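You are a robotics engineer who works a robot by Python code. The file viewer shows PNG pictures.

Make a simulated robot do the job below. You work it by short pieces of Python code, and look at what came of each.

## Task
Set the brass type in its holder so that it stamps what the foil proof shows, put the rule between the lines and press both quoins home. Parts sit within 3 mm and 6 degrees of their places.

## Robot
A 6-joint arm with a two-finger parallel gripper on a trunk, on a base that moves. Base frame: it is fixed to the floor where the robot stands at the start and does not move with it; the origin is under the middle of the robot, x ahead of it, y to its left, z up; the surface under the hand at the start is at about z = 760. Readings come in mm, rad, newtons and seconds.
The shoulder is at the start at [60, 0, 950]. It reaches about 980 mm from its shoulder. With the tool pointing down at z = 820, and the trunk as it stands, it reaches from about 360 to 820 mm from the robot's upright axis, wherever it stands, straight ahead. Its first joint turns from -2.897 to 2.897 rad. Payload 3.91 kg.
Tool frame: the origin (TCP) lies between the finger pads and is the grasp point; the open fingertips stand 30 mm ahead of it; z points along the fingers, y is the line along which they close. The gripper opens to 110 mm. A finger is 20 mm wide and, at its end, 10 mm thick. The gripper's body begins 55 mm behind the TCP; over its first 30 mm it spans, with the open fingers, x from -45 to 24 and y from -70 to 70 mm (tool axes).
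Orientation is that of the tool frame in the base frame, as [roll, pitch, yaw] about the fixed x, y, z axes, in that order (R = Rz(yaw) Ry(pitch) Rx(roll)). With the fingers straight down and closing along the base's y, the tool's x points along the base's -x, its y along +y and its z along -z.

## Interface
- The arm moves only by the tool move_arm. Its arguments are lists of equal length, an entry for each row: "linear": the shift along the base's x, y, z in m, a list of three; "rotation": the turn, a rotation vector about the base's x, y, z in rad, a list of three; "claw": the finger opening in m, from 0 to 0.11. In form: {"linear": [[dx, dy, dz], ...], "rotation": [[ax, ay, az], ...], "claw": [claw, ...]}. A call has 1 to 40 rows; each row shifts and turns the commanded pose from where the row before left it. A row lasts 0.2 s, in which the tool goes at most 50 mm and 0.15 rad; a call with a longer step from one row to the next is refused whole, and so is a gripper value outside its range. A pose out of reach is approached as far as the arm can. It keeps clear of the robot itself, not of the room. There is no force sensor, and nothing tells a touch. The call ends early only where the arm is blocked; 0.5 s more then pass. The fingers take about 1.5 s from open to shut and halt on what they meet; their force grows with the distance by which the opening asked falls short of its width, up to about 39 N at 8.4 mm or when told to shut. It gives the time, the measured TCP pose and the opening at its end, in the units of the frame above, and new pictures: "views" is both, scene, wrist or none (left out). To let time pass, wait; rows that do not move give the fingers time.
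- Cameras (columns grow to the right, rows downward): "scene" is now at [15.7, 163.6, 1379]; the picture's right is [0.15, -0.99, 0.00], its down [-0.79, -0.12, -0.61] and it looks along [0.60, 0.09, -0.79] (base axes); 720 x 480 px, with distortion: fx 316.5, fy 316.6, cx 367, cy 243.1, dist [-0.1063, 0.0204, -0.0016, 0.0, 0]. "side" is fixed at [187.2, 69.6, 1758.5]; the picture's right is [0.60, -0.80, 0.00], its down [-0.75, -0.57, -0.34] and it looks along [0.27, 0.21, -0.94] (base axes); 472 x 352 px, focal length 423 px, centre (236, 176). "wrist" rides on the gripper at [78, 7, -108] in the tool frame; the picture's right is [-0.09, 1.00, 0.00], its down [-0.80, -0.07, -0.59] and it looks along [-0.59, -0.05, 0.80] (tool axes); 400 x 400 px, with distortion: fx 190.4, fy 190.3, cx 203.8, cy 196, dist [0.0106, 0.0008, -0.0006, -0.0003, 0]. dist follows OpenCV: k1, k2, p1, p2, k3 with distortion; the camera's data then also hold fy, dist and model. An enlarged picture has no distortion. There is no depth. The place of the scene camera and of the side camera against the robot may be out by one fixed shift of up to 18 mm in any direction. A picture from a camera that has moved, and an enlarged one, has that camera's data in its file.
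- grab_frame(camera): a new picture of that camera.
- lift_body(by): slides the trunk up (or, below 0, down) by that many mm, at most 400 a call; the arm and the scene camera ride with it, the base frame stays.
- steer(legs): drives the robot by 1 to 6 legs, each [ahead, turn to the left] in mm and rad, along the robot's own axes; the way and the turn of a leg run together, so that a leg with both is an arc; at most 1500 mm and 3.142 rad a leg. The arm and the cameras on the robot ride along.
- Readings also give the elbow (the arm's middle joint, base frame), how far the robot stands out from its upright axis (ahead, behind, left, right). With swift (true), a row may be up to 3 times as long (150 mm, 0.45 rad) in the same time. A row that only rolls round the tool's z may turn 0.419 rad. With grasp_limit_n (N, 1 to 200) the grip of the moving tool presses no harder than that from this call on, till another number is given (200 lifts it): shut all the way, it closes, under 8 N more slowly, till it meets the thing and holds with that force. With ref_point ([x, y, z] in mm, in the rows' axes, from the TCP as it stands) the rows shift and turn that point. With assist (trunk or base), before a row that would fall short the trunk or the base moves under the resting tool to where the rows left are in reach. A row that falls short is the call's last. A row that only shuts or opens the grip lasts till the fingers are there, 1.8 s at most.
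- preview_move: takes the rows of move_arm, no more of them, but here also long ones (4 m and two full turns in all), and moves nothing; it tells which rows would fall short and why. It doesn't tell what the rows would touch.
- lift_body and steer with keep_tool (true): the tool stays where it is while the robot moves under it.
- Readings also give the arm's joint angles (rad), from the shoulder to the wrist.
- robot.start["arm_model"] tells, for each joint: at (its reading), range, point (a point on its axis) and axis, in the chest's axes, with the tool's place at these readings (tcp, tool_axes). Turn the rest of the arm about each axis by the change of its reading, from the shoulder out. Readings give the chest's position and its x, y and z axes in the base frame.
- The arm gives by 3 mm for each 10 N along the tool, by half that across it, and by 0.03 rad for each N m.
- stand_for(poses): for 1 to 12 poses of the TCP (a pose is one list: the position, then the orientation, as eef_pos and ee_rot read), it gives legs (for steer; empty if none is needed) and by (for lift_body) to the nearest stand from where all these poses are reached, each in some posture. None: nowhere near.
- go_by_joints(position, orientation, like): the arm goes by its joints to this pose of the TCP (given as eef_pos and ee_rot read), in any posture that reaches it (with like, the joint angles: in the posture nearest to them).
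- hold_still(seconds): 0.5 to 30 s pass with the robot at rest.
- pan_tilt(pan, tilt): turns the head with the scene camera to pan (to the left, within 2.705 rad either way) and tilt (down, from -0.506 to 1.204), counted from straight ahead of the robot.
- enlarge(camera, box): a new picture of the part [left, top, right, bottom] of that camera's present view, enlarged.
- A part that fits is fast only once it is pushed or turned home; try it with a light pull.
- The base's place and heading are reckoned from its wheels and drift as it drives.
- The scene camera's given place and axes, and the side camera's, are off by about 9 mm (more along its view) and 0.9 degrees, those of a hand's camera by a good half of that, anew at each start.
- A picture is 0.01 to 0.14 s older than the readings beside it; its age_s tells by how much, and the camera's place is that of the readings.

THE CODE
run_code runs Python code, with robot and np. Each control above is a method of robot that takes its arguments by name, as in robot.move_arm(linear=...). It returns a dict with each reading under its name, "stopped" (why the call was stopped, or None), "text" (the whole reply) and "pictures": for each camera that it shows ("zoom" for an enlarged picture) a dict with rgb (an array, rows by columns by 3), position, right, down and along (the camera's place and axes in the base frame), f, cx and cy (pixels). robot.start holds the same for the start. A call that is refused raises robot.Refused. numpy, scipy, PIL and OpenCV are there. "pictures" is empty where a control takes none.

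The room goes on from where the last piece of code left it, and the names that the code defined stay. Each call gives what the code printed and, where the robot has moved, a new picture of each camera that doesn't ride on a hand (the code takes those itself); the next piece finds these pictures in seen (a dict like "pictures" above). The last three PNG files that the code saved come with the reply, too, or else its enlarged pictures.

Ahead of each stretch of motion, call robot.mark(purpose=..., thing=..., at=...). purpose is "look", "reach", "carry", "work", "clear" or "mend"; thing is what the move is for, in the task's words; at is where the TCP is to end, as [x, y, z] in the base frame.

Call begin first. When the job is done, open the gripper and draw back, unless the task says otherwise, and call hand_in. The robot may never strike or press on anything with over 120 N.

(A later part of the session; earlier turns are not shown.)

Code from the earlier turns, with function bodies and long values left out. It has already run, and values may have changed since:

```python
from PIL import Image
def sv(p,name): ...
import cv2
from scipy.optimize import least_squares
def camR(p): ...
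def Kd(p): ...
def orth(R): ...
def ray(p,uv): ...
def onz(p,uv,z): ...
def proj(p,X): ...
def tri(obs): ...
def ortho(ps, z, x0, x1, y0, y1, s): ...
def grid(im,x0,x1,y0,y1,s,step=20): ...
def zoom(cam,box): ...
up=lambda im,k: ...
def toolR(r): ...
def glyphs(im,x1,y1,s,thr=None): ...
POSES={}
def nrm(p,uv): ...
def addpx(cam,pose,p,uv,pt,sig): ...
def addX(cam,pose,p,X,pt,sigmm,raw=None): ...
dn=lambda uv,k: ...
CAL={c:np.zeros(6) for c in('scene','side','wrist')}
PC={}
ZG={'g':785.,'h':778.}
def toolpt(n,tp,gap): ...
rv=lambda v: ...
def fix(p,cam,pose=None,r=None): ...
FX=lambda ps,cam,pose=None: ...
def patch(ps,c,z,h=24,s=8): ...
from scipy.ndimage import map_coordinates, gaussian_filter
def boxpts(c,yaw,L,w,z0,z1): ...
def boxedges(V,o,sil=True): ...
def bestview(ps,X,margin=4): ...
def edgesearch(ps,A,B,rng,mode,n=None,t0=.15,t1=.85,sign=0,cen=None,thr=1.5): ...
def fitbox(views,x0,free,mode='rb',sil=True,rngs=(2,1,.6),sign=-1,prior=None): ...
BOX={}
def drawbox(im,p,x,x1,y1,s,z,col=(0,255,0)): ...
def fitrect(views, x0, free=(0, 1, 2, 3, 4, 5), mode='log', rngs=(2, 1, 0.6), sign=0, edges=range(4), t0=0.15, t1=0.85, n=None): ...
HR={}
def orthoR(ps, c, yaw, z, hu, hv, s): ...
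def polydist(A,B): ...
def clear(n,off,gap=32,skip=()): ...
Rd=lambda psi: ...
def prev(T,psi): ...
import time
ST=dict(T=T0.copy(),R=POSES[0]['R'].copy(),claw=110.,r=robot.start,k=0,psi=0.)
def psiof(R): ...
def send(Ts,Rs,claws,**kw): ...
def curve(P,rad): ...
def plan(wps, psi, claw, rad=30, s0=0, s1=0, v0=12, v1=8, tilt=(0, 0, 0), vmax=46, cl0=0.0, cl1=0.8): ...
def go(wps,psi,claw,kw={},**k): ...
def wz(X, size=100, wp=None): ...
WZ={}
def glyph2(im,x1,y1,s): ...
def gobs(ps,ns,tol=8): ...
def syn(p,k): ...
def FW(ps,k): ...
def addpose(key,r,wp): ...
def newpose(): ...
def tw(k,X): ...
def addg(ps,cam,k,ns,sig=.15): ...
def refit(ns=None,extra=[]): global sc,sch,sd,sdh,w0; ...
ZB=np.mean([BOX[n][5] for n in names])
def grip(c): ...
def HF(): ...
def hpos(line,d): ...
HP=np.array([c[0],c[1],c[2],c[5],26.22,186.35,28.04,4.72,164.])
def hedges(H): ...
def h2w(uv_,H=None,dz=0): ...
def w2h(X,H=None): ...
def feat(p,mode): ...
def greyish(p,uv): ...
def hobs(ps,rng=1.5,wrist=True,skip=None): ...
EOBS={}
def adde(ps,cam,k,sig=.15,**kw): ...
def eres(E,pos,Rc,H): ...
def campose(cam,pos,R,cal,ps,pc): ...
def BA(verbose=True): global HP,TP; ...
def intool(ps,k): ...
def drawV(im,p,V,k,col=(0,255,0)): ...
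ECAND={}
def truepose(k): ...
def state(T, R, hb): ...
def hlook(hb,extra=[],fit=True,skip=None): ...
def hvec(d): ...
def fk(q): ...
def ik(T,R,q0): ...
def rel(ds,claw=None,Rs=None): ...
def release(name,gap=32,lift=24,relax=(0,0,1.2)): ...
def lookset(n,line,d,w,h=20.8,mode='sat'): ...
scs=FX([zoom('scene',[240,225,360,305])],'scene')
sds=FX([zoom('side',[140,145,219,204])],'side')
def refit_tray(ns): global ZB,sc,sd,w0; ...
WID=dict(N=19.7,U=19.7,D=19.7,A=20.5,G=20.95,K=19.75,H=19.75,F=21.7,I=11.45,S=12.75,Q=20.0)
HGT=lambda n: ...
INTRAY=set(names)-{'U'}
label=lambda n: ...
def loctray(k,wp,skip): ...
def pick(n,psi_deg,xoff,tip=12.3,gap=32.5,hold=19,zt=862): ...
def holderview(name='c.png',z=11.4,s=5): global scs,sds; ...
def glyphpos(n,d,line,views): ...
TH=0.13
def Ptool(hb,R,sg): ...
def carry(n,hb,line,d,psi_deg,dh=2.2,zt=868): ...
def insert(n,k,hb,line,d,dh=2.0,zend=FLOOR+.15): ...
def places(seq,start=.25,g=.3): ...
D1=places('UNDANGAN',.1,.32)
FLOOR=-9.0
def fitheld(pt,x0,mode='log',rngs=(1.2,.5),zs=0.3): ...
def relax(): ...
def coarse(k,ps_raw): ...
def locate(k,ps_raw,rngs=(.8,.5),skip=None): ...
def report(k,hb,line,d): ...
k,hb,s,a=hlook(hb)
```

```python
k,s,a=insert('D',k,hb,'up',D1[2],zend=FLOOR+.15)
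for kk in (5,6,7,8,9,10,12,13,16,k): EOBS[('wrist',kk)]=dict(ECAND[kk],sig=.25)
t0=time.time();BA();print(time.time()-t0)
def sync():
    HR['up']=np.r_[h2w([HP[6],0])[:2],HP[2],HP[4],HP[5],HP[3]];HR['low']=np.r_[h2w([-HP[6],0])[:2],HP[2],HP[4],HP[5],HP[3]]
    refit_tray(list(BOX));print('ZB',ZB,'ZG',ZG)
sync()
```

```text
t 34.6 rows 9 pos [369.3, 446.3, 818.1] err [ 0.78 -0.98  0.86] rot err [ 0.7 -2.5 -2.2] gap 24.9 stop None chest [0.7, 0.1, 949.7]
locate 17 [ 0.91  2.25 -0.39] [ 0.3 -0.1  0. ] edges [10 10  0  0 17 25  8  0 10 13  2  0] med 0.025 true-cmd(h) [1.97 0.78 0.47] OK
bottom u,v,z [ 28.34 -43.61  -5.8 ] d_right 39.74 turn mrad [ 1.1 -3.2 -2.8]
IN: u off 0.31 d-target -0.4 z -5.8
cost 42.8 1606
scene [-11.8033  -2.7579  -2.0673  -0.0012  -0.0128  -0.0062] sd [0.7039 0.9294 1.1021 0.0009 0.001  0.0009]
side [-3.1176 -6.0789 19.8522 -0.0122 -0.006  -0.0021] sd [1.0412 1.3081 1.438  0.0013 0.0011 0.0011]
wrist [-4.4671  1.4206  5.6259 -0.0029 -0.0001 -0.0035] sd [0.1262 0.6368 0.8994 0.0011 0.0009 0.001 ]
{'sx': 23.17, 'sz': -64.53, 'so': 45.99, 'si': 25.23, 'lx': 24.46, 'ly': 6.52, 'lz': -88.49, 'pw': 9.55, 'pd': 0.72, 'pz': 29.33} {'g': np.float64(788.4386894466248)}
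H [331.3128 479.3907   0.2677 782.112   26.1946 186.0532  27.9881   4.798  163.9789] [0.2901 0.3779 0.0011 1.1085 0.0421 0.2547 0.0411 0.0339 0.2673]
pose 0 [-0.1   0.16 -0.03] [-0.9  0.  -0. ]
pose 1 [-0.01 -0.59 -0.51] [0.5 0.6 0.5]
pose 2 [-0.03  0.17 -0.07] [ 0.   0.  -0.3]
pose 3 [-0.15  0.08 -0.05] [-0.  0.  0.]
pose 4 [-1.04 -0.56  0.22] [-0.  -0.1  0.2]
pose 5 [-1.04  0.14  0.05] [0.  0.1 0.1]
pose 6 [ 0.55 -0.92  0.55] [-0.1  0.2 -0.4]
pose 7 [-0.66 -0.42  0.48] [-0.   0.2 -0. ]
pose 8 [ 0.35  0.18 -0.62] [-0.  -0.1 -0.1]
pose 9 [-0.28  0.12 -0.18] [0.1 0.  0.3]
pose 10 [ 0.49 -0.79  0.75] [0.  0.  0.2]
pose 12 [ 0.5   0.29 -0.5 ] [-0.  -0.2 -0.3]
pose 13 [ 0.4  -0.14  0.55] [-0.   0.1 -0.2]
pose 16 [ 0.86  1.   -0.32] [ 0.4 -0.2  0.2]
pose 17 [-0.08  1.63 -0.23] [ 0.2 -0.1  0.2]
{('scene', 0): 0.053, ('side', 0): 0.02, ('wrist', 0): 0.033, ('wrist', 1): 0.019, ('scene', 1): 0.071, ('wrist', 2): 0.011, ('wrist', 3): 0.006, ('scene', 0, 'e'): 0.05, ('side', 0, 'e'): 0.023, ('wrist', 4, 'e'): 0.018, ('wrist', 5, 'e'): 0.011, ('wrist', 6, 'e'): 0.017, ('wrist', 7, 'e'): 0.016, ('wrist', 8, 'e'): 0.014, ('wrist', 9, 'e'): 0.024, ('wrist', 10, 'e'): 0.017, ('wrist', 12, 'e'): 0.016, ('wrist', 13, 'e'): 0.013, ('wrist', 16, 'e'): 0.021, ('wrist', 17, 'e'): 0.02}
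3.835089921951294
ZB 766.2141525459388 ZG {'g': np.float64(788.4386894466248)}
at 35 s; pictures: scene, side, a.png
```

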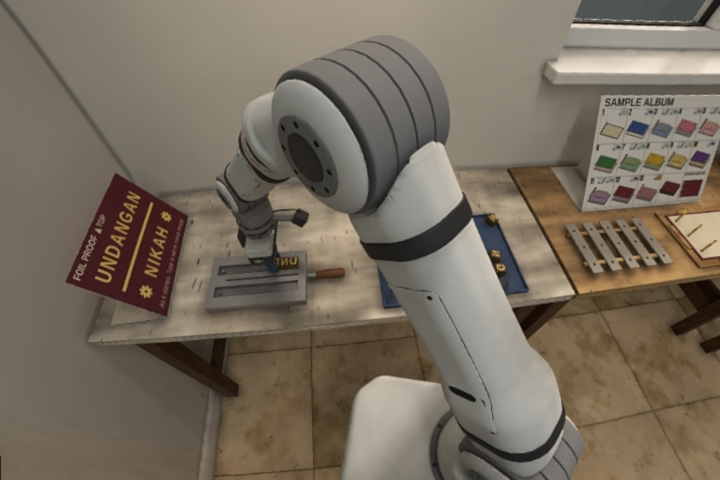

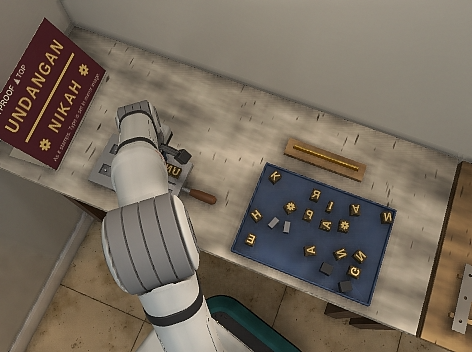

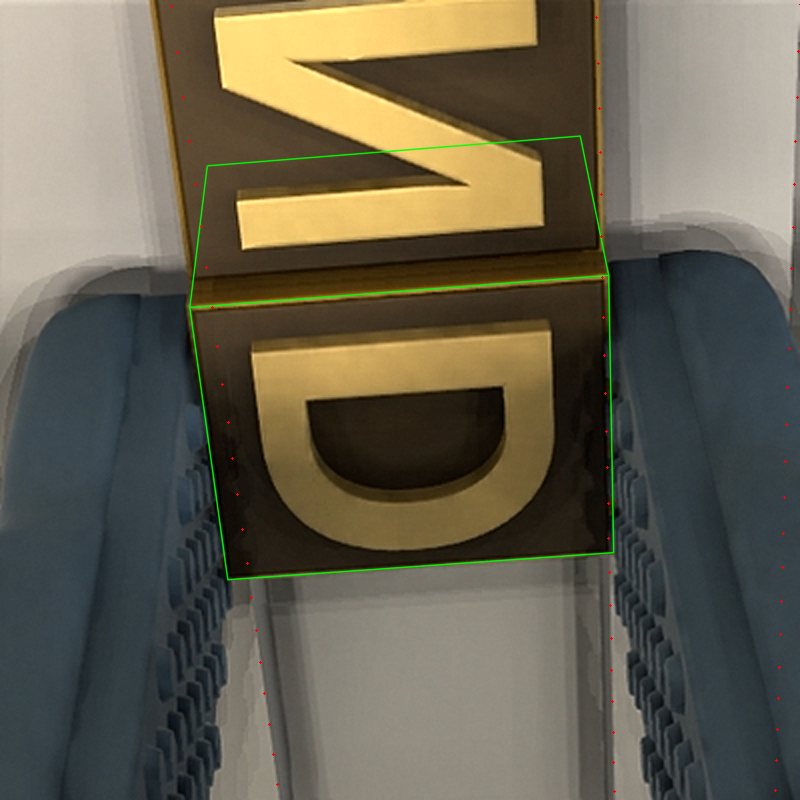

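```python
def insert(n,k,hb,line,d,dh=2.2,zend=FLOOR-.3):
    sg=1 if line=='up' else -1;Tt,Rt=truepose(k);e=Tt-ST['T'];e[2]=.6*e[2]+.4*.5;Pt=Ptool(hb,Rt,sg);uw=HP[6]+HP[4]/2;Ts=[];Rs=[]
    for th,du,dv,z in[(TH,-2.2,dh+.5,.5),(TH,-2.2,dh,-2.4),(TH,-.8,dh,-2.7),(TH,.35,dh,-2.8),(TH/2,.35,dh,-2.8),(0,.2,dh,-3.8),(0,-.55,dh*.5,-6.5),(0,-.55,0,zend+1.5),(0,-.55,0,zend)]:
        R=rv(hvec([0,sg*th,0]))@Rd(ST['psi']);Ts.append(h2w([sg*(uw+du),d+dv-HP[5]/2],dz=z)-R@Pt-e);Rs.append(R)
    send(Ts,Rs,[ST['claw']]*len(Ts))
    k,h2,s,a=hlook(hb,fit=False);print('IN: u off',round(s[0]-sg*HP[6],2),'d-target',round(s[1]+HP[5]/2-d,2),'z',round(s[2],2))
    return k,s,a
def carry(n,hb,line,d,psi_deg,dh=3.5,zt=868):
    sg=1 if line=='up' else -1;psi=HP[2]+np.pi/2*np.sign(psi_deg);tilt=hvec([0,sg*TH,0]);R=rv(tilt)@Rd(psi)
    P=h2w([sg*(HP[6]+HP[4]/2-2.2),d+dh-HP[5]/2],dz=4.5);T=P-R@Ptool(hb,R,sg)
    robot.mark(purpose='carry',thing=label(n),at=[float(t) for t in h2w([sg*HP[6],d-HP[5]/2],dz=FLOOR-hb[5])])
    go([np.r_[ST['T'][:2],zt],np.r_[T[:2]+hvec([0,3,0])[:2],zt],T],psi,ST['claw'],s0=18,s1=22,tilt=tilt,v0=10,v1=4)
    k,h2,s,a=hlook(hb);report(k,h2,line,d)
    return k,h2
rel([[0,0,-3.2]]);k,h2,s,a=hlook(hb,fit=False)
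assert s[2]<-8
release('type D',relax=relax())
hb=pick('A1',-55,1.5);holderview()
print([glyphpos(n,d,'up',[scs,sds])[0].round(2) for n,d in zip('UND',D1)])
assert 24<ST['r']['finger_gap']<26
k,hb=carry('A1',hb,'up',D1[3],105)
```

```text
t 35.1 rows 1 pos [368.3, 448.2, 814.6] err [-0.22  0.92  0.56] rot err [ 0.2 -0.6 -2.2] gap 24.9 stop None chest [0.7, 0.2, 949.6]
locate 18 [ 0.81 -0.24  0.74] [ 0.3 -0.1  0.2] edges [11  9  0  0 16 25  8  0  9 12  2  0] med 0.022 true-cmd(h) [0.75 0.5  1.3 ] OK
bottom u,v,z [ 28.14 -43.35  -9.08] d_right 39.83 turn mrad [ 0.1 -1.9 -3.9]
t 36.7 rows 4 pos [369.8, 447.2, 838.6] err [ 1.28 -0.08 -0.14] rot err [-0.3 -2.8 -0.2] gap 31.7 stop None chest [0.7, 0.0, 949.6]
t 43.0 rows 26 pos [564.3, 14.5, 806.5] err [ 0.12  0.71 -2.01] rot err [-2.3  1.5 -0. ] gap 24.9 stop None chest [0.8, -0.1, 949.6]
tray locate ['N2', 'N3', 'F1'] [0.6  0.17 0.83] res 0.07 true-cmd [ 0.72  0.89 -1.18]
psi -54.9 piece in tool [ 1.21 -1.01 41.12] j [-0.028, 0.545, 0.0, 1.902, -0.002, 0.696, 0.988]
held [  2.33   0.04   1.57  25.1   20.5  -41.12 -20.32] 0.044 40
[array([-0.84,  9.74, 13.29]), array([ 0.31, 29.68, 13.43]), array([ 0.26, 48.9 , 13.38])]
t 48.5 rows 25 pos [366.7, 471.1, 828.6] err [ 0.35 -0.5  -0.42] rot err [-0.9 -0.7 -5.9] gap 24.9 stop None chest [0.7, 0.0, 949.7]
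locate 20 [-0.09  0.27  0.51] [ 0.1 -0.2 -0.1] edges [13 13  0  0 16 29  0  0 12 13  0  0] med 0.02 true-cmd(h) [ 0.19 -0.29  0.09] DOUBT
held [  2.41   0.02   1.57  25.1   20.5  -41.03 -20.23] 0.113 40
bottom u,v,z [ 26.66 -19.47   6.31] d_right 63.31 turn mrad [ -0.1 128.8  -5.2]
low edge: from wall 1.98 d-target 3.09 z 4.7
at 48 s; pictures: scene, side, b.png, c.png, a.png
```

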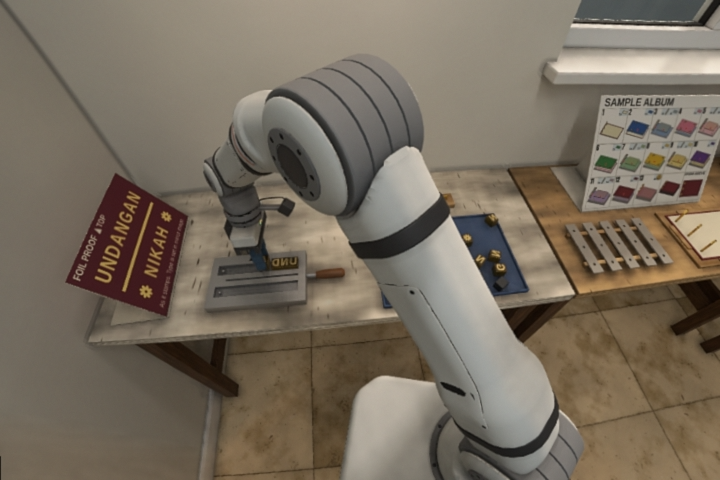

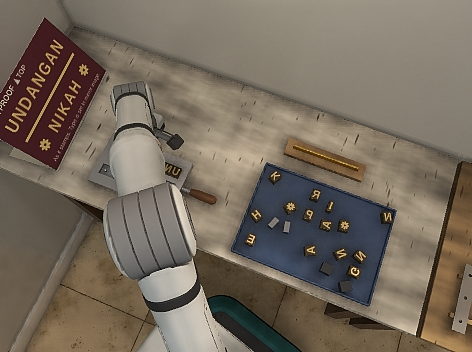

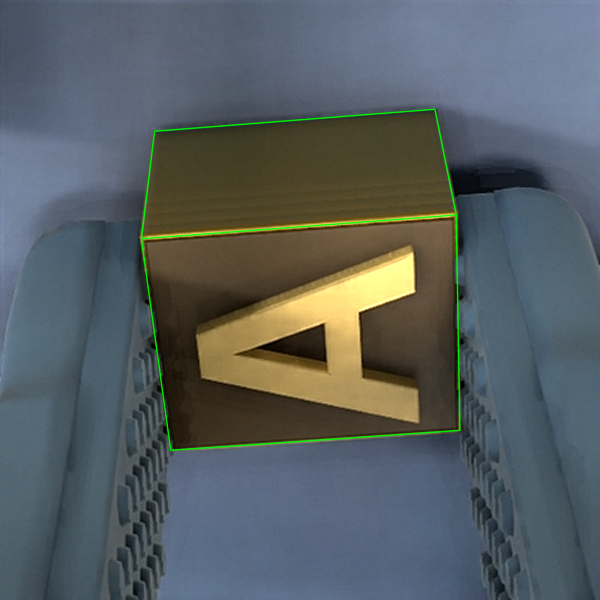

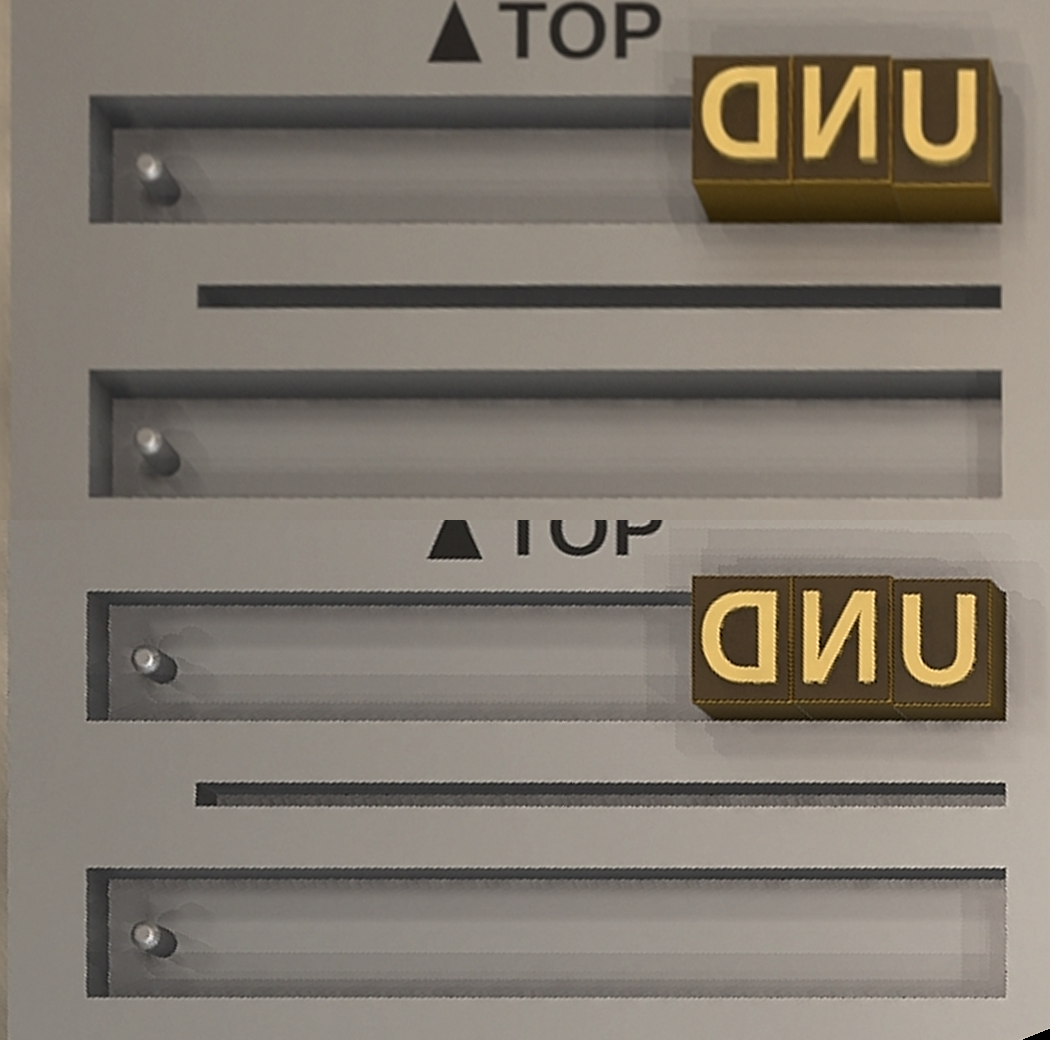

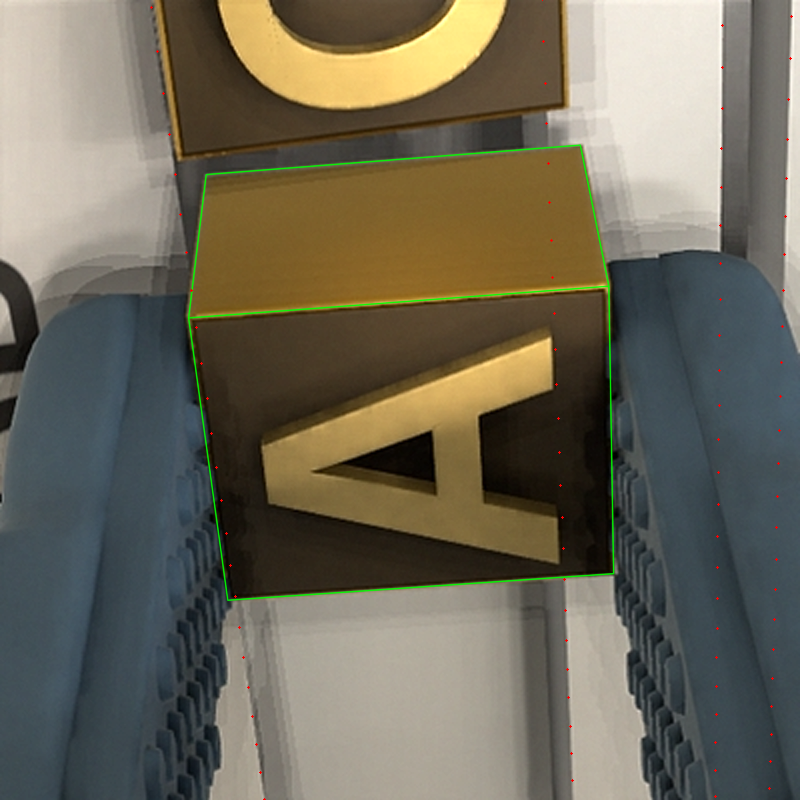

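```python
def hlook(hb,extra=[],fit=True,skip=None,name='a.png'):
    k,wp=newpose();T=POSES[k]['T'];h=w2h(T)
    pts=[h2w([a,np.clip(h[1]+b,-93,93)]) for a in(-41,-15,0,15,41) for b in(-50,-25,0,25,50)]+[h2w([a,b]) for a in(-38,-18,18,38) for b in(-93,93)]+[h2w([0,-93]),h2w([0,71])]
    X=np.array(pts+list(extra));cc=(X-wp['position'])@camR(wp);X=X[(cc[:,2]>0)&(cc[:,1]/cc[:,2]<.19)]
    WZ[k]=wz(X,wp=wp,size=100);locate(k,WZ[k],skip=skip)
    B=zoom('wrist',[175,138,242,205]);pt=intool(FW([B],k),k)
    if fit:
        hb,e,n=fitheld(pt,hb);print('held',hb.round(2),round(e,3),n)
    s,a=state(*truepose(k),hb)
    im=np.clip(up(B['rgb'],1.5)*1.5,0,255).astype(np.uint8);drawV(im,pt[0],boxpts(hb[:2],*hb[2:]),1.5)
    pw=FW([B],k)[0]
    for ax,val,a_,b_,sg in hedges(HP):
        Q=h2w([[val,t] if ax==0 else [t,val] for t in np.linspace(a_,b_,int((b_-a_)/3)+2)]);Q=Q[(Q-pw['position'])@pw['along']>20]
        for q in (proj(pw,Q)+.5)*1.5-.5:
            if (np.abs(q)<2000).all(): cv2.circle(im,(int(round(q[0])),int(round(q[1]))),1,(255,0,0),-1)
    IMS.append(im);Image.fromarray(np.hstack(IMS[-2:])).save(name)
    return k,hb,s,a
IMS=[]
def seat(n,k,hb,line,d):
    k,s,a=insert(n,k,hb,line,d);sg=1 if line=='up' else -1
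    assert s[2]<-4 and abs(s[0]-sg*HP[6])<1, 'not in'
    dv=s[1]+HP[5]/2-d
    if s[2]>FLOOR+1.3 or dv>1.1:
        rel([[0,-dv if dv>.5 else 0,min(0,FLOOR-s[2])]]);k,h2,s,a=hlook(hb,fit=False);print('NOW: u off',round(s[0]-sg*HP[6],2),'d-target',round(s[1]+HP[5]/2-d,2),'z',round(s[2],2))
    assert s[2]<FLOOR+1.6
    return k,s
k,hb,s,a=hlook(hb);report(k,hb,'up',D1[3])
k,s=seat('A1',k,hb,'up',D1[3])
release('type A',relax=relax())
hb=pick('N1',128,1.3);holderview()
assert 24<ST['r']['finger_gap']<26
k,hb=carry('N1',hb,'up',D1[4],105)
```

```text
locate 21 [-0.24  0.81  0.47] [ 0.  -0.1 -0.2] edges [17 12  0  0 20 34  8  0 15 16  2  0] med 0.017 true-cmd(h) [0.19 0.27 0.05] OK
held [  2.45   0.02   1.57  25.1   20.5  -40.96 -20.16] 0.112 40
low edge: from wall 1.98 d-target 3.6 z 4.72
t 50.5 rows 9 pos [364.5, 467.0, 814.1] err [ 0.99 -0.03  0.56] rot err [-1.1  0.3 -0.9] gap 24.9 stop None chest [0.4, 0.1, 949.7]
locate 22 [-0.31 -0.11  0.31] [ 0.3 -0.2  0. ] edges [ 9  8  0  0 20 29  8  0 13 16  2  0] med 0.02 true-cmd(h) [ 0.62 -0.31  0.87] OK
IN: u off 0.41 d-target -0.57 z -8.66
t 51.9 rows 4 pos [365.5, 467.2, 838.4] err [1.99 0.17 0.59] rot err [-1.1  0.3 -0.9] gap 31.7 stop None chest [0.8, 0.1, 949.6]
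t 56.8 rows 19 pos [589.2, -53.6, 808.9] err [-1.63 -1.12  0.39] rot err [ 2.9  4.4 -1.7] gap 24.9 stop None chest [0.7, -0.1, 949.7]
psi 128.6 piece in tool [ 1.67 -2.04 42.67] j [0.101, 0.595, 0.0, 1.801, 0.003, 0.749, -2.347]
held [  1.1    0.06   1.57  25.1   19.7  -42.65 -21.85] 0.108 40
t 60.9 rows 18 pos [361.2, 490.7, 830.3] err [-0.25  0.55 -0.24] rot err [0.3 2.8 3.1] gap 24.9 stop None chest [0.6, 0.0, 949.7]
locate 24 [ 0.64  0.11 -1.42] [ 0.  -0.4 -0.6] edges [14 13  0  0 17 29  0  0 19 20  2  0] med 0.024 true-cmd(h) [ 0.55  0.54 -1.66] OK
held [  1.     0.06   1.57  25.1   19.7  -42.62 -21.82] 0.133 40
low edge: from wall 1.74 d-target 4.16 z 2.85
at 61 s; pictures: scene, side, b.png, c.png, a.png
```

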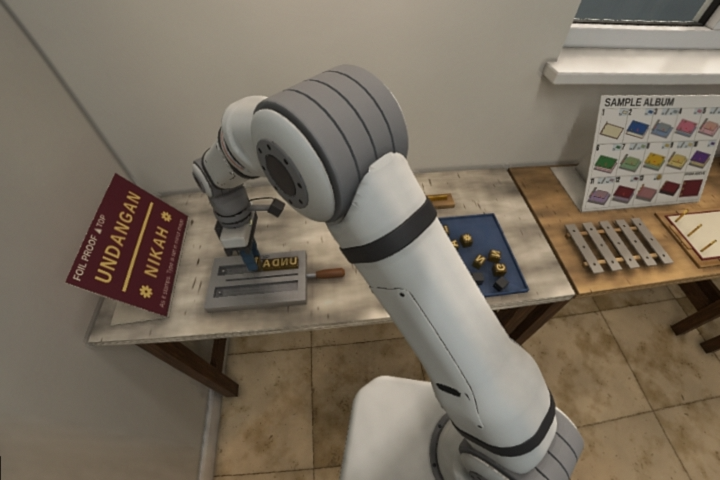

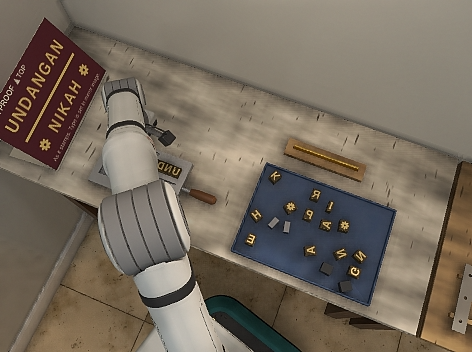

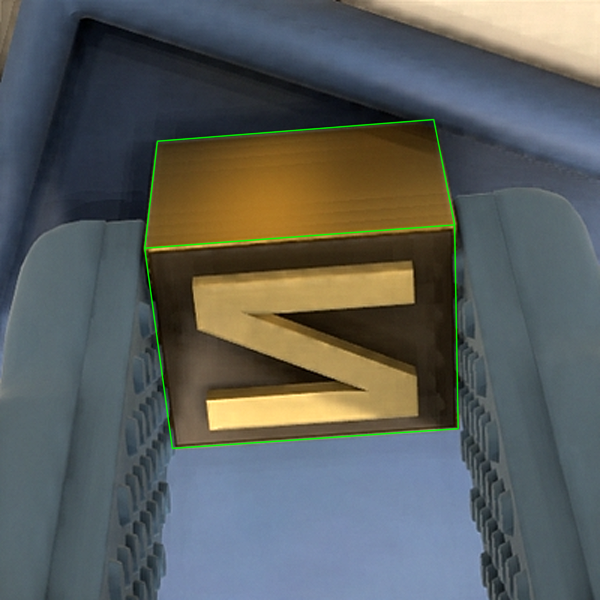

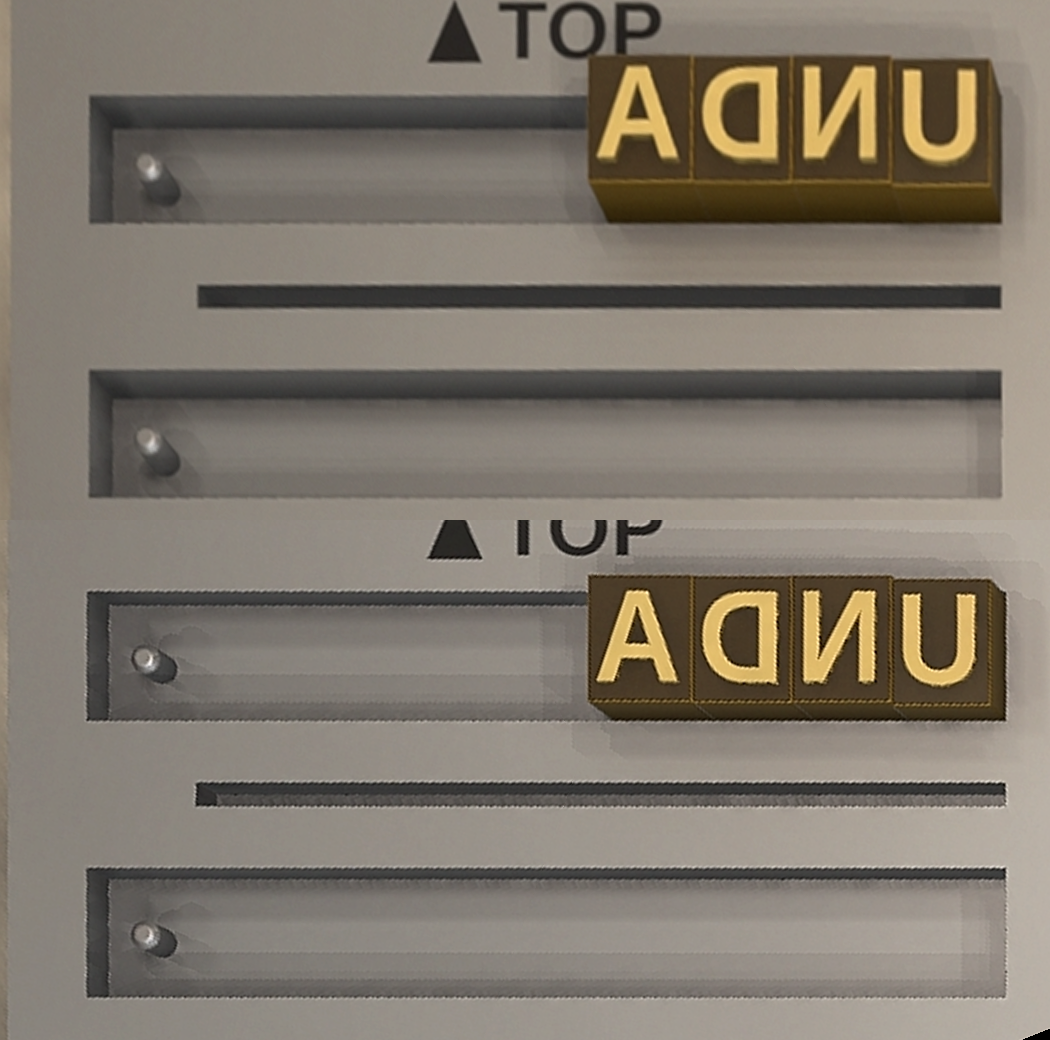

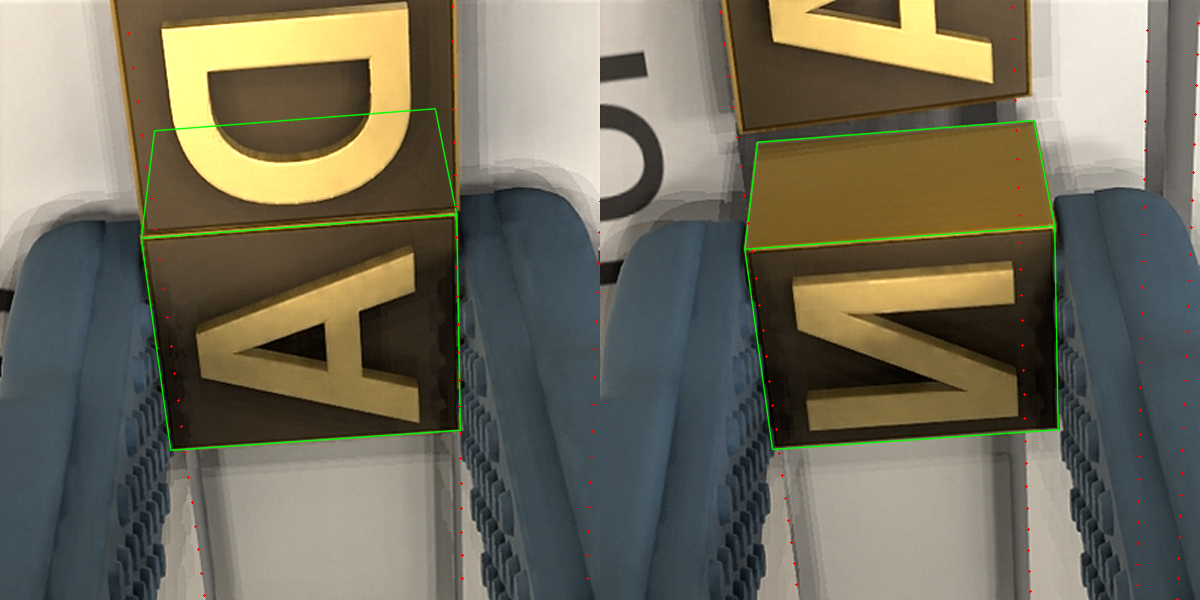

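```python
assert ST['ok']
k,s=seat('N1',k,hb,'up',D1[4])
release('type N',relax=relax())
hb=pick('G',11,1.3);holderview()
assert 24<ST['r']['finger_gap']<26
k,hb=carry('G',hb,'up',D1[5],105)
```

```text
t 62.9 rows 9 pos [358.8, 485.6, 817.3] err [0.63 0.64 1.07] rot err [-0.2  0.6  1.1] gap 24.9 stop None chest [0.7, 0.0, 949.6]
locate 25 [-0.08 -0.22 -0.74] [ 0.1 -0.2  0.1] edges [10 11  0  0 24 26  3  0 17 20  2  0] med 0.023 true-cmd(h) [0.64 0.26 0.32] OK
IN: u off 0.09 d-target -0.22 z -8.18
t 64.4 rows 4 pos [359.2, 487.1, 840.3] err [1.03 2.14 0.07] rot err [1.8 1.1 1.1] gap 31.9 stop None chest [0.7, 0.0, 949.6]
t 69.2 rows 19 pos [444.8, -58.3, 807.8] err [ 3.89  0.63 -0.71] rot err [-2.9  1.5 -0.6] gap 24.8 stop None chest [0.8, -0.1, 949.6]
tray locate ['N2', 'A3'] [-0.71 -0.06  0.24] res 0.02 true-cmd [ 3.18  0.57 -0.47]
psi 11.1 piece in tool [ 4.45  0.13 41.83] j [0.15, 0.342, 0.0, 2.272, -0.005, 0.527, -0.339]
held [  4.02  -0.08   1.57  25.1   20.95 -41.81 -21.01] 0.122 40
t 73.2 rows 18 pos [357.0, 512.2, 829.5] err [ 1.75 -0.68 -0.19] rot err [ 1.2  3.  -0.9] gap 24.8 stop None chest [0.7, 0.0, 949.7]
locate 27 [-0.68  0.52 -0.06] [-0.  -0.1 -0.2] edges [ 9  9  0  8 16 25  0  3 12 13  0  0] med 0.017 true-cmd(h) [ 0.99 -0.44 -0.25] OK
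held [  4.74  -0.     1.57  25.1   20.95 -41.35 -20.55] 0.049 37
low edge: from wall 1.17 d-target 2.43 z 4.67
at 73 s; pictures: scene, side, b.png, c.png, a.png
```

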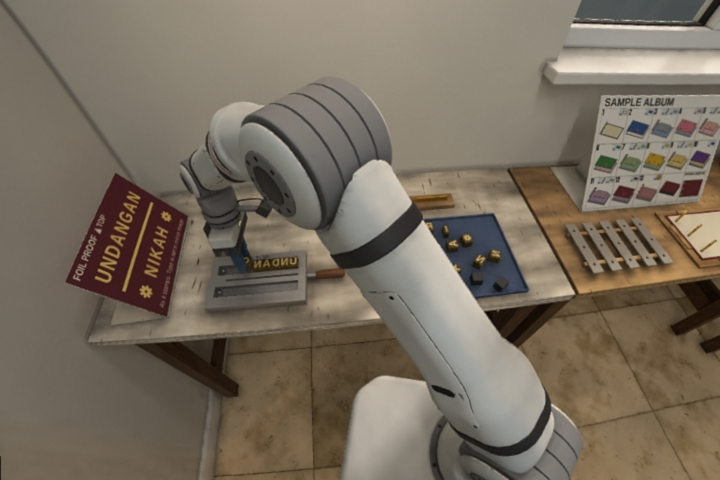

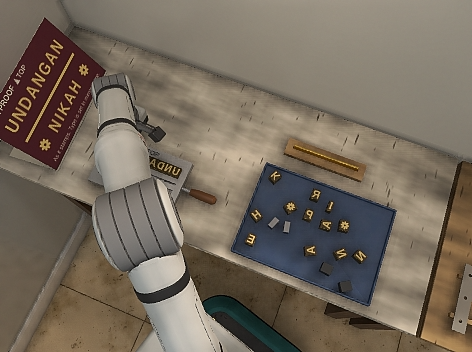

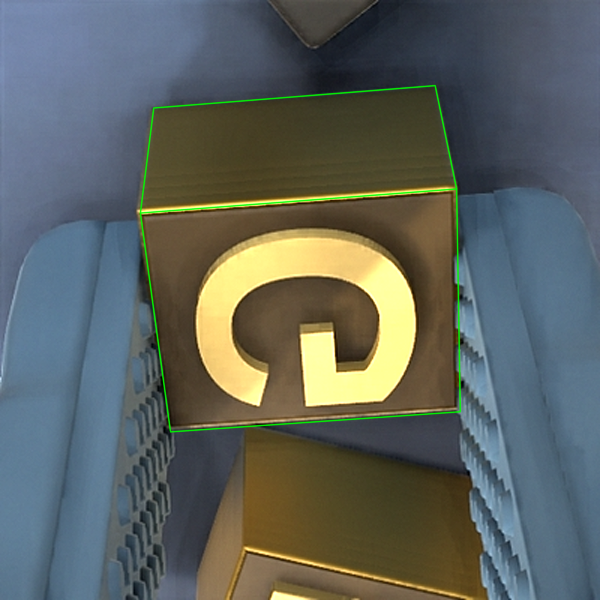

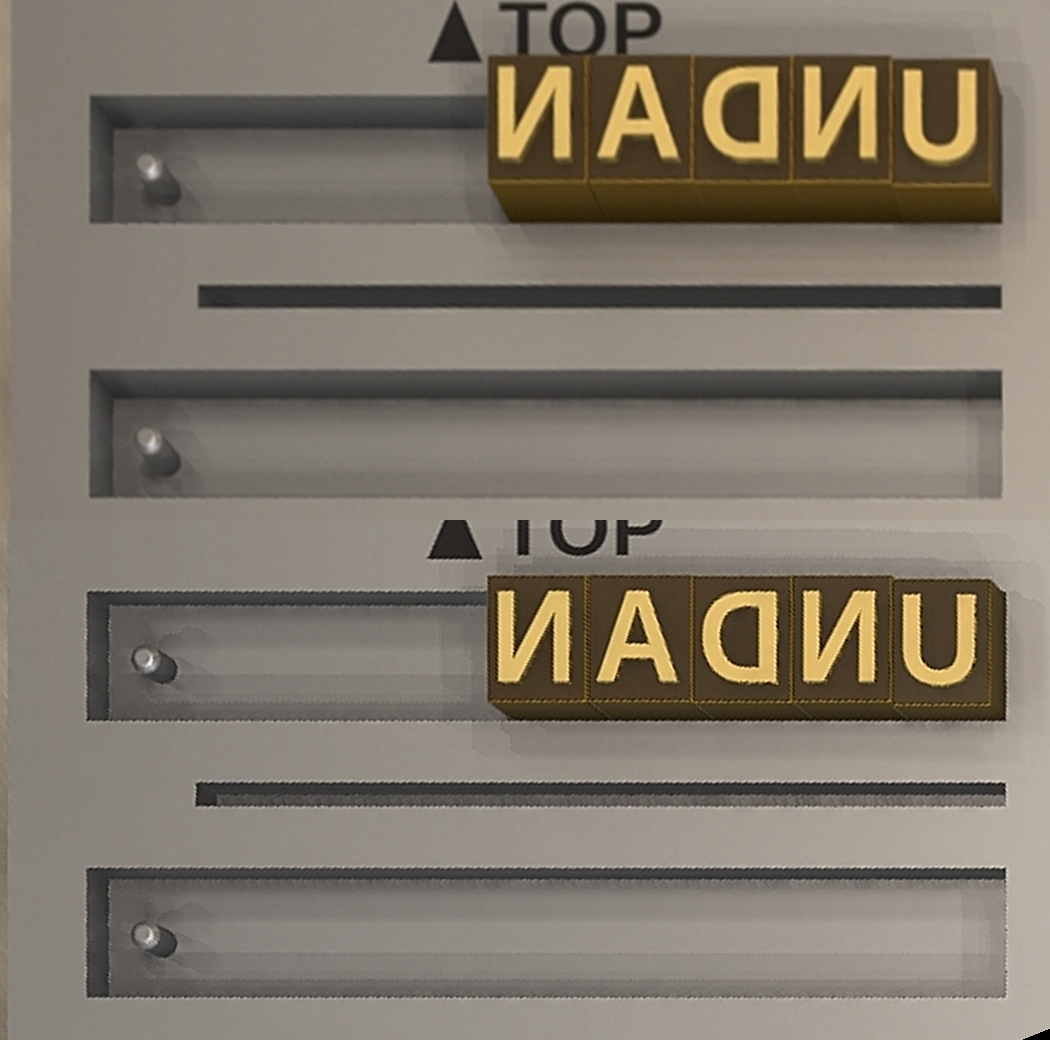

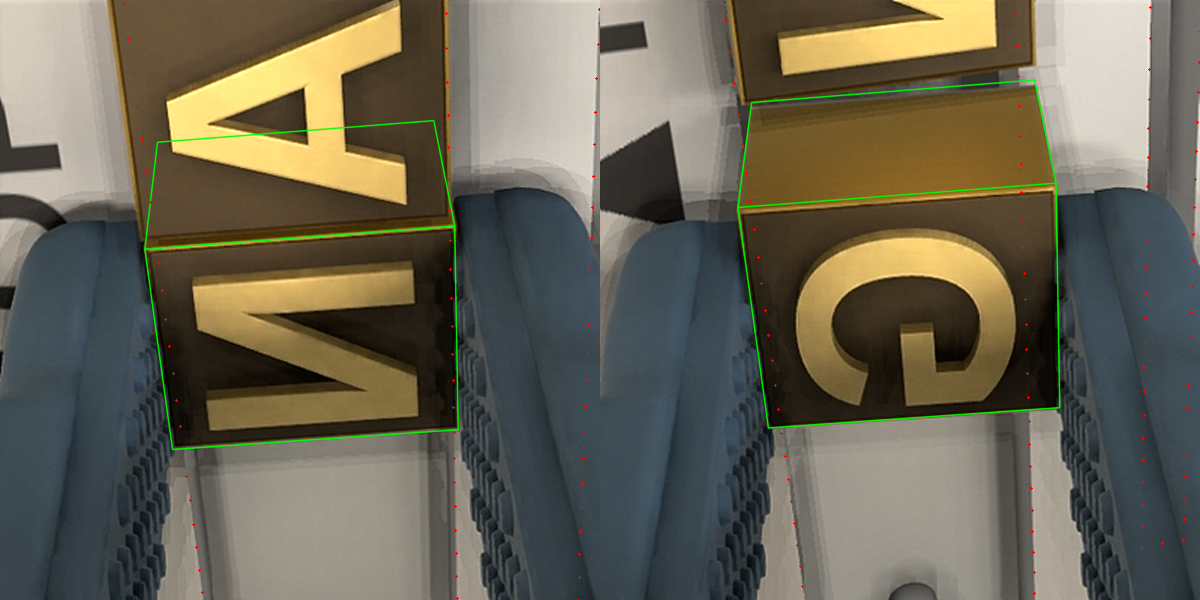

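```python
hb=np.array([4.15,0,np.pi/2,25.1,20.95,-41.7,-20.9])
def pick(n,psi_deg,xoff,tip=12.3,gap=33,hold=19,zt=864):
    x=BOX[n];psi=x[2]+np.pi/2+np.pi*np.round((np.radians(psi_deg)-x[2]-np.pi/2)/np.pi);R=Rd(psi)
    T=np.r_[x[:2],ZB+tip+30]-R[:,0]*xoff
    robot.mark(purpose='reach',thing=label(n),at=[float(t) for t in T])
    Th=np.r_[T[:2],ZB+22.3+7+30]
    go([np.r_[ST['T'][:2],zt],np.r_[T[:2],zt],Th],psi,gap,s0=5,s1=12,v0=18,v1=5)
    k,wp=newpose();loctray(k,wp,None);e=truepose(k)[0]-ST['T']
    if not PC[k].any(): e*=.7
    e[2]=.6*e[2];assert np.abs(e).max()<6
    T1=T-e;send([T1+[0,0,9],T1+[0,0,2.5],T1,T1],[R]*4,[gap,gap,gap,hold]);INTRAY.discard(n)
    k,wp=newpose();loctray(k,wp,n);Tt,Rt=truepose(k)
    b=Rt.T@(np.r_[x[:2],ZB]-Tt);print('psi',np.degrees(psi).round(1),'piece in tool',b.round(2),'j',ST['r']['joint angles'])
    hb=np.array([b[0],0,np.pi/2,25.1,WID[n[0]],-b[2],-b[2]+HGT(n)])
    B=zoom('wrist',[175,138,242,205]);pt=intool(FW([B],k),k)
    h2,e,m=fitheld(pt,hb,rngs=(1.6,.5));print('held',h2.round(2),round(e,3),m)
    im=np.clip(up(B['rgb'],1.5)*1.5,0,255).astype(np.uint8);drawV(im,pt[0],boxpts(h2[:2],*h2[2:]),1.5);Image.fromarray(im).save('b.png')
    return h2
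_carry=carry
def carry(n,hb,line,d,psi_deg,**kw):
    k,h2=_carry(n,hb,line,d,psi_deg,**kw)
    assert np.abs(h2-hb)[:2].max()<1.2,'slip?'
    h=(h2+2*hb)/3;h[1]=0
    return k,h
assert ST['ok']
k,s=seat('G',k,hb,'up',D1[5])
release('type G',relax=relax())
hb=pick('A3',40,-1.5);holderview()
assert 24<ST['r']['finger_gap']<26
k,hb=carry('A3',hb,'up',D1[6],-75)
```

```text
t 75.3 rows 9 pos [353.3, 508.4, 815.1] err [ 2.04 -0.35  0.64] rot err [-1.8 -1.1 -2.9] gap 24.8 stop None chest [0.7, 0.0, 949.7]
locate 28 [-1.06  0.06 -0.47] [0.2 0.  1. ] edges [11 10  0  8 19 27  0  2 11 14  0  0] med 0.016 true-cmd(h) [ 0.87 -0.54  0.17] OK
IN: u off -0.06 d-target -0.15 z -9.18
t 76.7 rows 4 pos [352.5, 507.7, 837.7] err [ 1.24 -1.05 -0.76] rot err [-0.8 -0.8 -2.9] gap 31.5 stop None chest [0.7, 0.0, 949.6]
t 79.8 rows 14 pos [422.0, 42.5, 823.4] err [ 3.13 -1.72 -2.11] rot err [-0.1  2.6  2.2] gap 31.5 stop None chest [0.6, -0.1, 949.7]
tray locate ['N2', 'E', 'A3', 'N3', 'F1'] [-0.8   0.2   0.51] res 0.37 true-cmd [ 2.33 -1.51 -1.6 ]
t 81.8 rows 4 pos [419.2, 44.6, 808.3] err [ 2.66 -1.13 -1.18] rot err [-0.1  2.6  2.2] gap 24.8 stop None chest [0.7, -0.1, 949.7]
tray locate ['N2', 'E', 'N3'] [-0.35 -0.04  0.62] res 0.06 true-cmd [ 2.31 -1.17 -0.56]
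psi 40.7 piece in tool [-1.36 -0.28 42.7 ] j [-0.124, 0.297, 0.0, 2.351, -0.002, 0.497, -0.586]
held [ -1.2   -0.02   1.57  25.1   20.5  -42.71 -21.91] 0.108 40
t 86.3 rows 20 pos [351.4, 531.5, 830.2] err [ 0.95  1.04 -0.39] rot err [ 3.5 -1.5  4.5] gap 24.8 stop None chest [0.7, 0.0, 949.7]
locate 31 [-0.62 -0.24 -0.32] [ 0.3 -0.2 -0.3] edges [12  8  0  8 14 25  0  8  8  6  0  2] med 0.025 true-cmd(h) [ 0.53  0.68 -0.7 ] OK
held [ -1.27  -0.01   1.57  25.1   20.5  -42.65 -21.85] 0.119 40
low edge: from wall 1.55 d-target 4.2 z 3.87
at 86 s; pictures: scene, side, b.png, c.png, a.png
```

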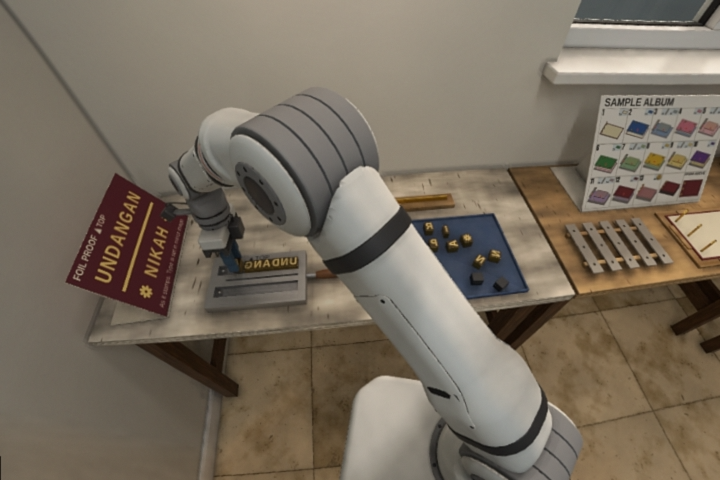

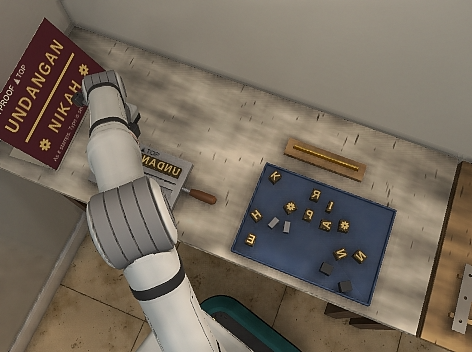

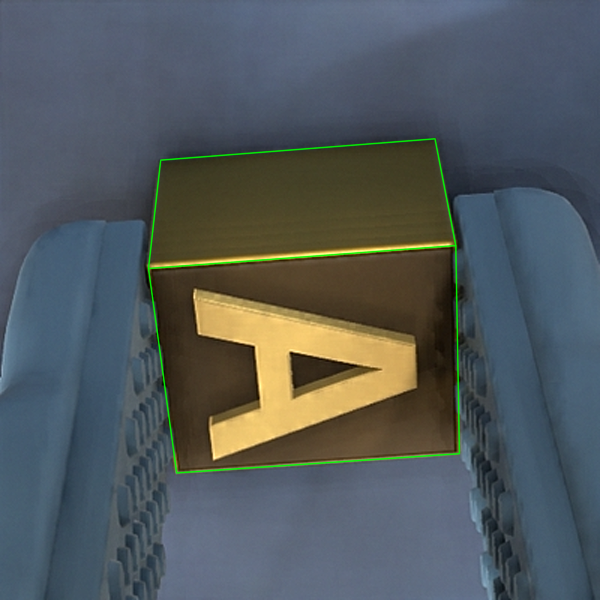

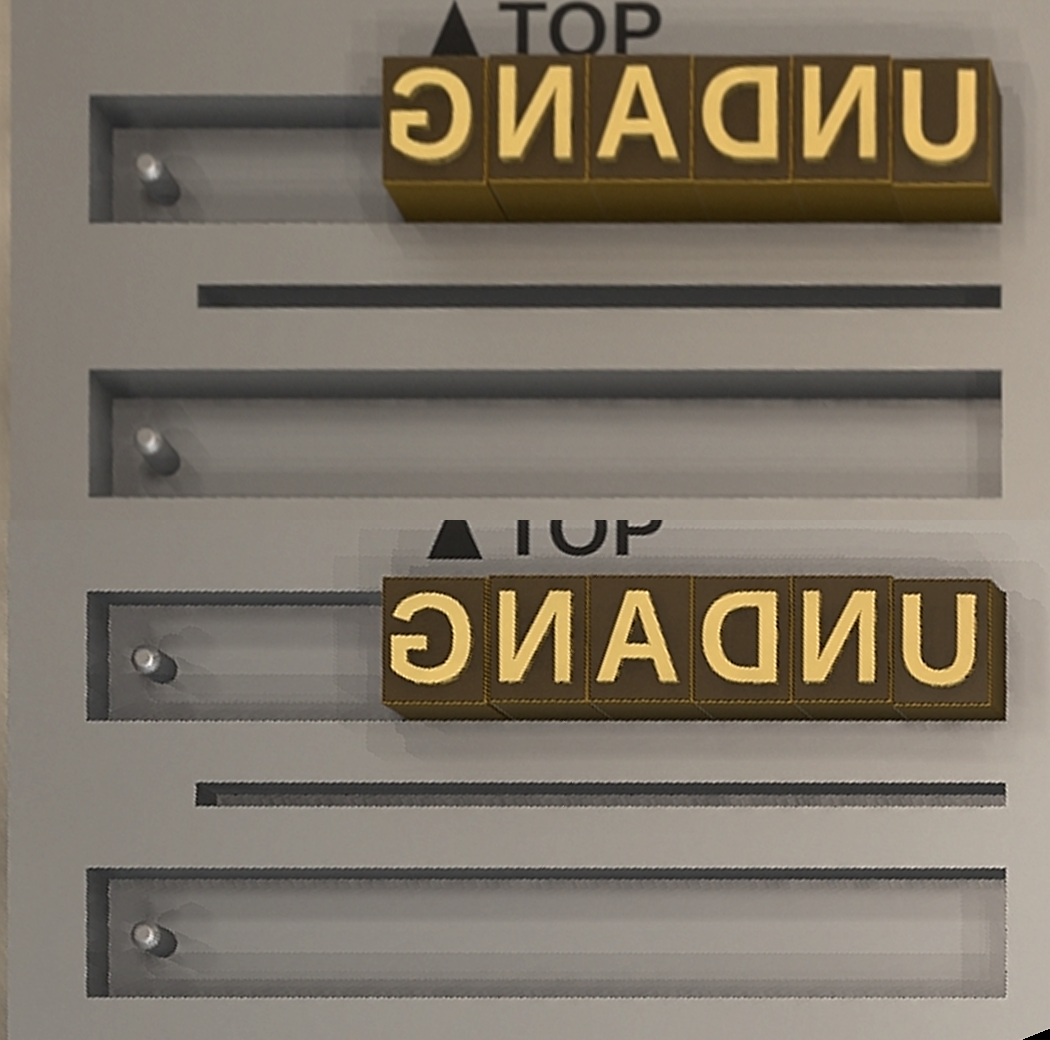

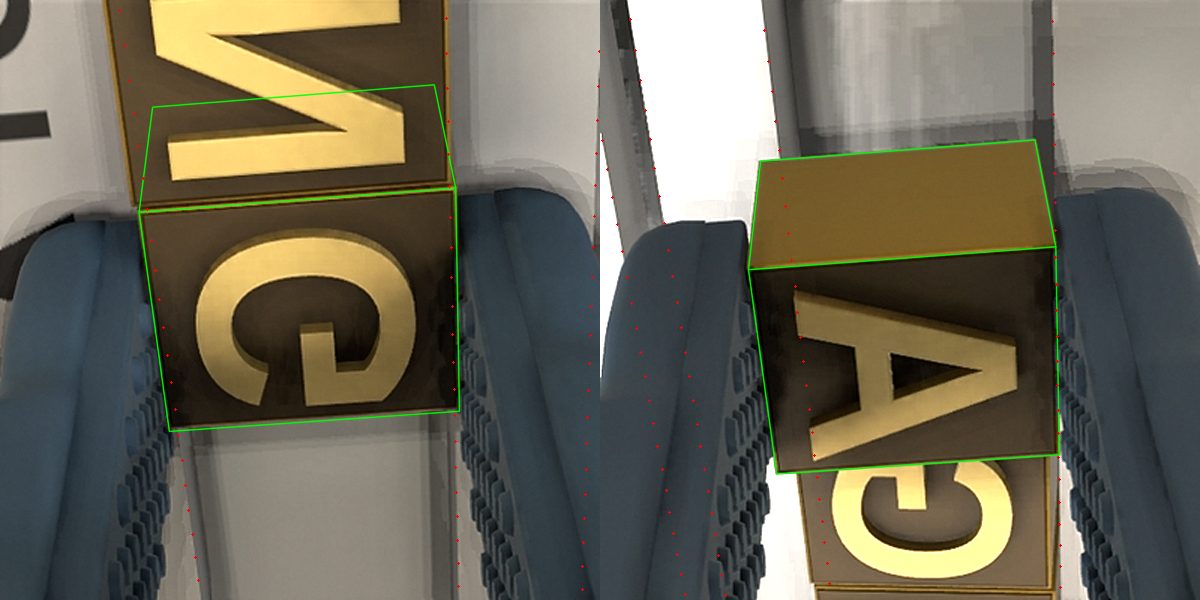

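```python
assert ST['ok']
k,s=seat('A3',k,hb,'up',D1[6])
release('type A',relax=relax())
hb=pick('N2',-9,-1.6);holderview()
assert 24<ST['r']['finger_gap']<26
k,hb=carry('N2',hb,'up',D1[7],-75)
```

```text
t 88.4 rows 9 pos [348.0, 525.4, 815.0] err [ 0.8   0.14 -0.72] rot err [ 4.3 -0.5  0.5] gap 24.8 stop None chest [0.4, 0.0, 949.7]
locate 32 [0.14 0.11 1.2 ] [ 0.2 -0.1  0.3] edges [ 8  8  0  8 15 25  0  8  5  8  0  2] med 0.023 true-cmd(h) [ 0.98 -0.01  0.48] OK
IN: u off 0.46 d-target -0.57 z -8.6
t 89.9 rows 4 pos [346.6, 524.1, 840.7] err [-0.6  -1.16  0.98] rot err [1.8 1.1 2.5] gap 31.6 stop None chest [0.7, 0.1, 949.6]
t 93.7 rows 17 pos [475.9, -51.9, 826.9] err [ 0.56 -1.13  1.39] rot err [-1.9 -1.7 -2.9] gap 31.6 stop None chest [0.7, -0.1, 949.7]
tray locate ['N2', 'A2', 'I', 'N3', 'F1'] [-0.3   0.81 -0.35] res 0.05 true-cmd [ 0.26 -0.32  1.04]
t 95.6 rows 4 pos [476.3, -51.5, 808.2] err [ 1.22 -1.05  0.31] rot err [-1.9 -1.7  5.1] gap 24.8 stop None chest [0.7, -0.1, 949.7]
tray locate ['A2', 'I', 'N3', 'F1'] [0.03 0.2  0.48] res 0.06 true-cmd [ 1.25 -0.86  0.79]
psi -9.4 piece in tool [-0.44  0.4  42.47] j [0.122, 0.393, 0.0, 2.18, -0.003, 0.567, 0.038]
held [ -0.32  -0.04   1.57  25.1   19.7  -42.44 -21.64] 0.107 40
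t 99.9 rows 19 pos [347.2, 550.9, 829.4] err [ 1.97  1.61 -0.93] rot err [1.7 5.2 3.6] gap 24.8 stop None chest [0.7, 0.0, 949.7]
locate 35 [-0.1  -0.52  0.64] [ 0.  -0.3  0. ] edges [15  5  0  8 10 22  0  8  5  3  0  2] med 0.032 true-cmd(h) [ 2.09  0.55 -0.28] OK
held [ -0.52   0.07   1.57  25.1   19.7  -42.42 -21.62] 0.084 39
low edge: from wall 0.45 d-target 3.98 z 4.22
at 100 s; pictures: scene, side, b.png, c.png, a.png
```

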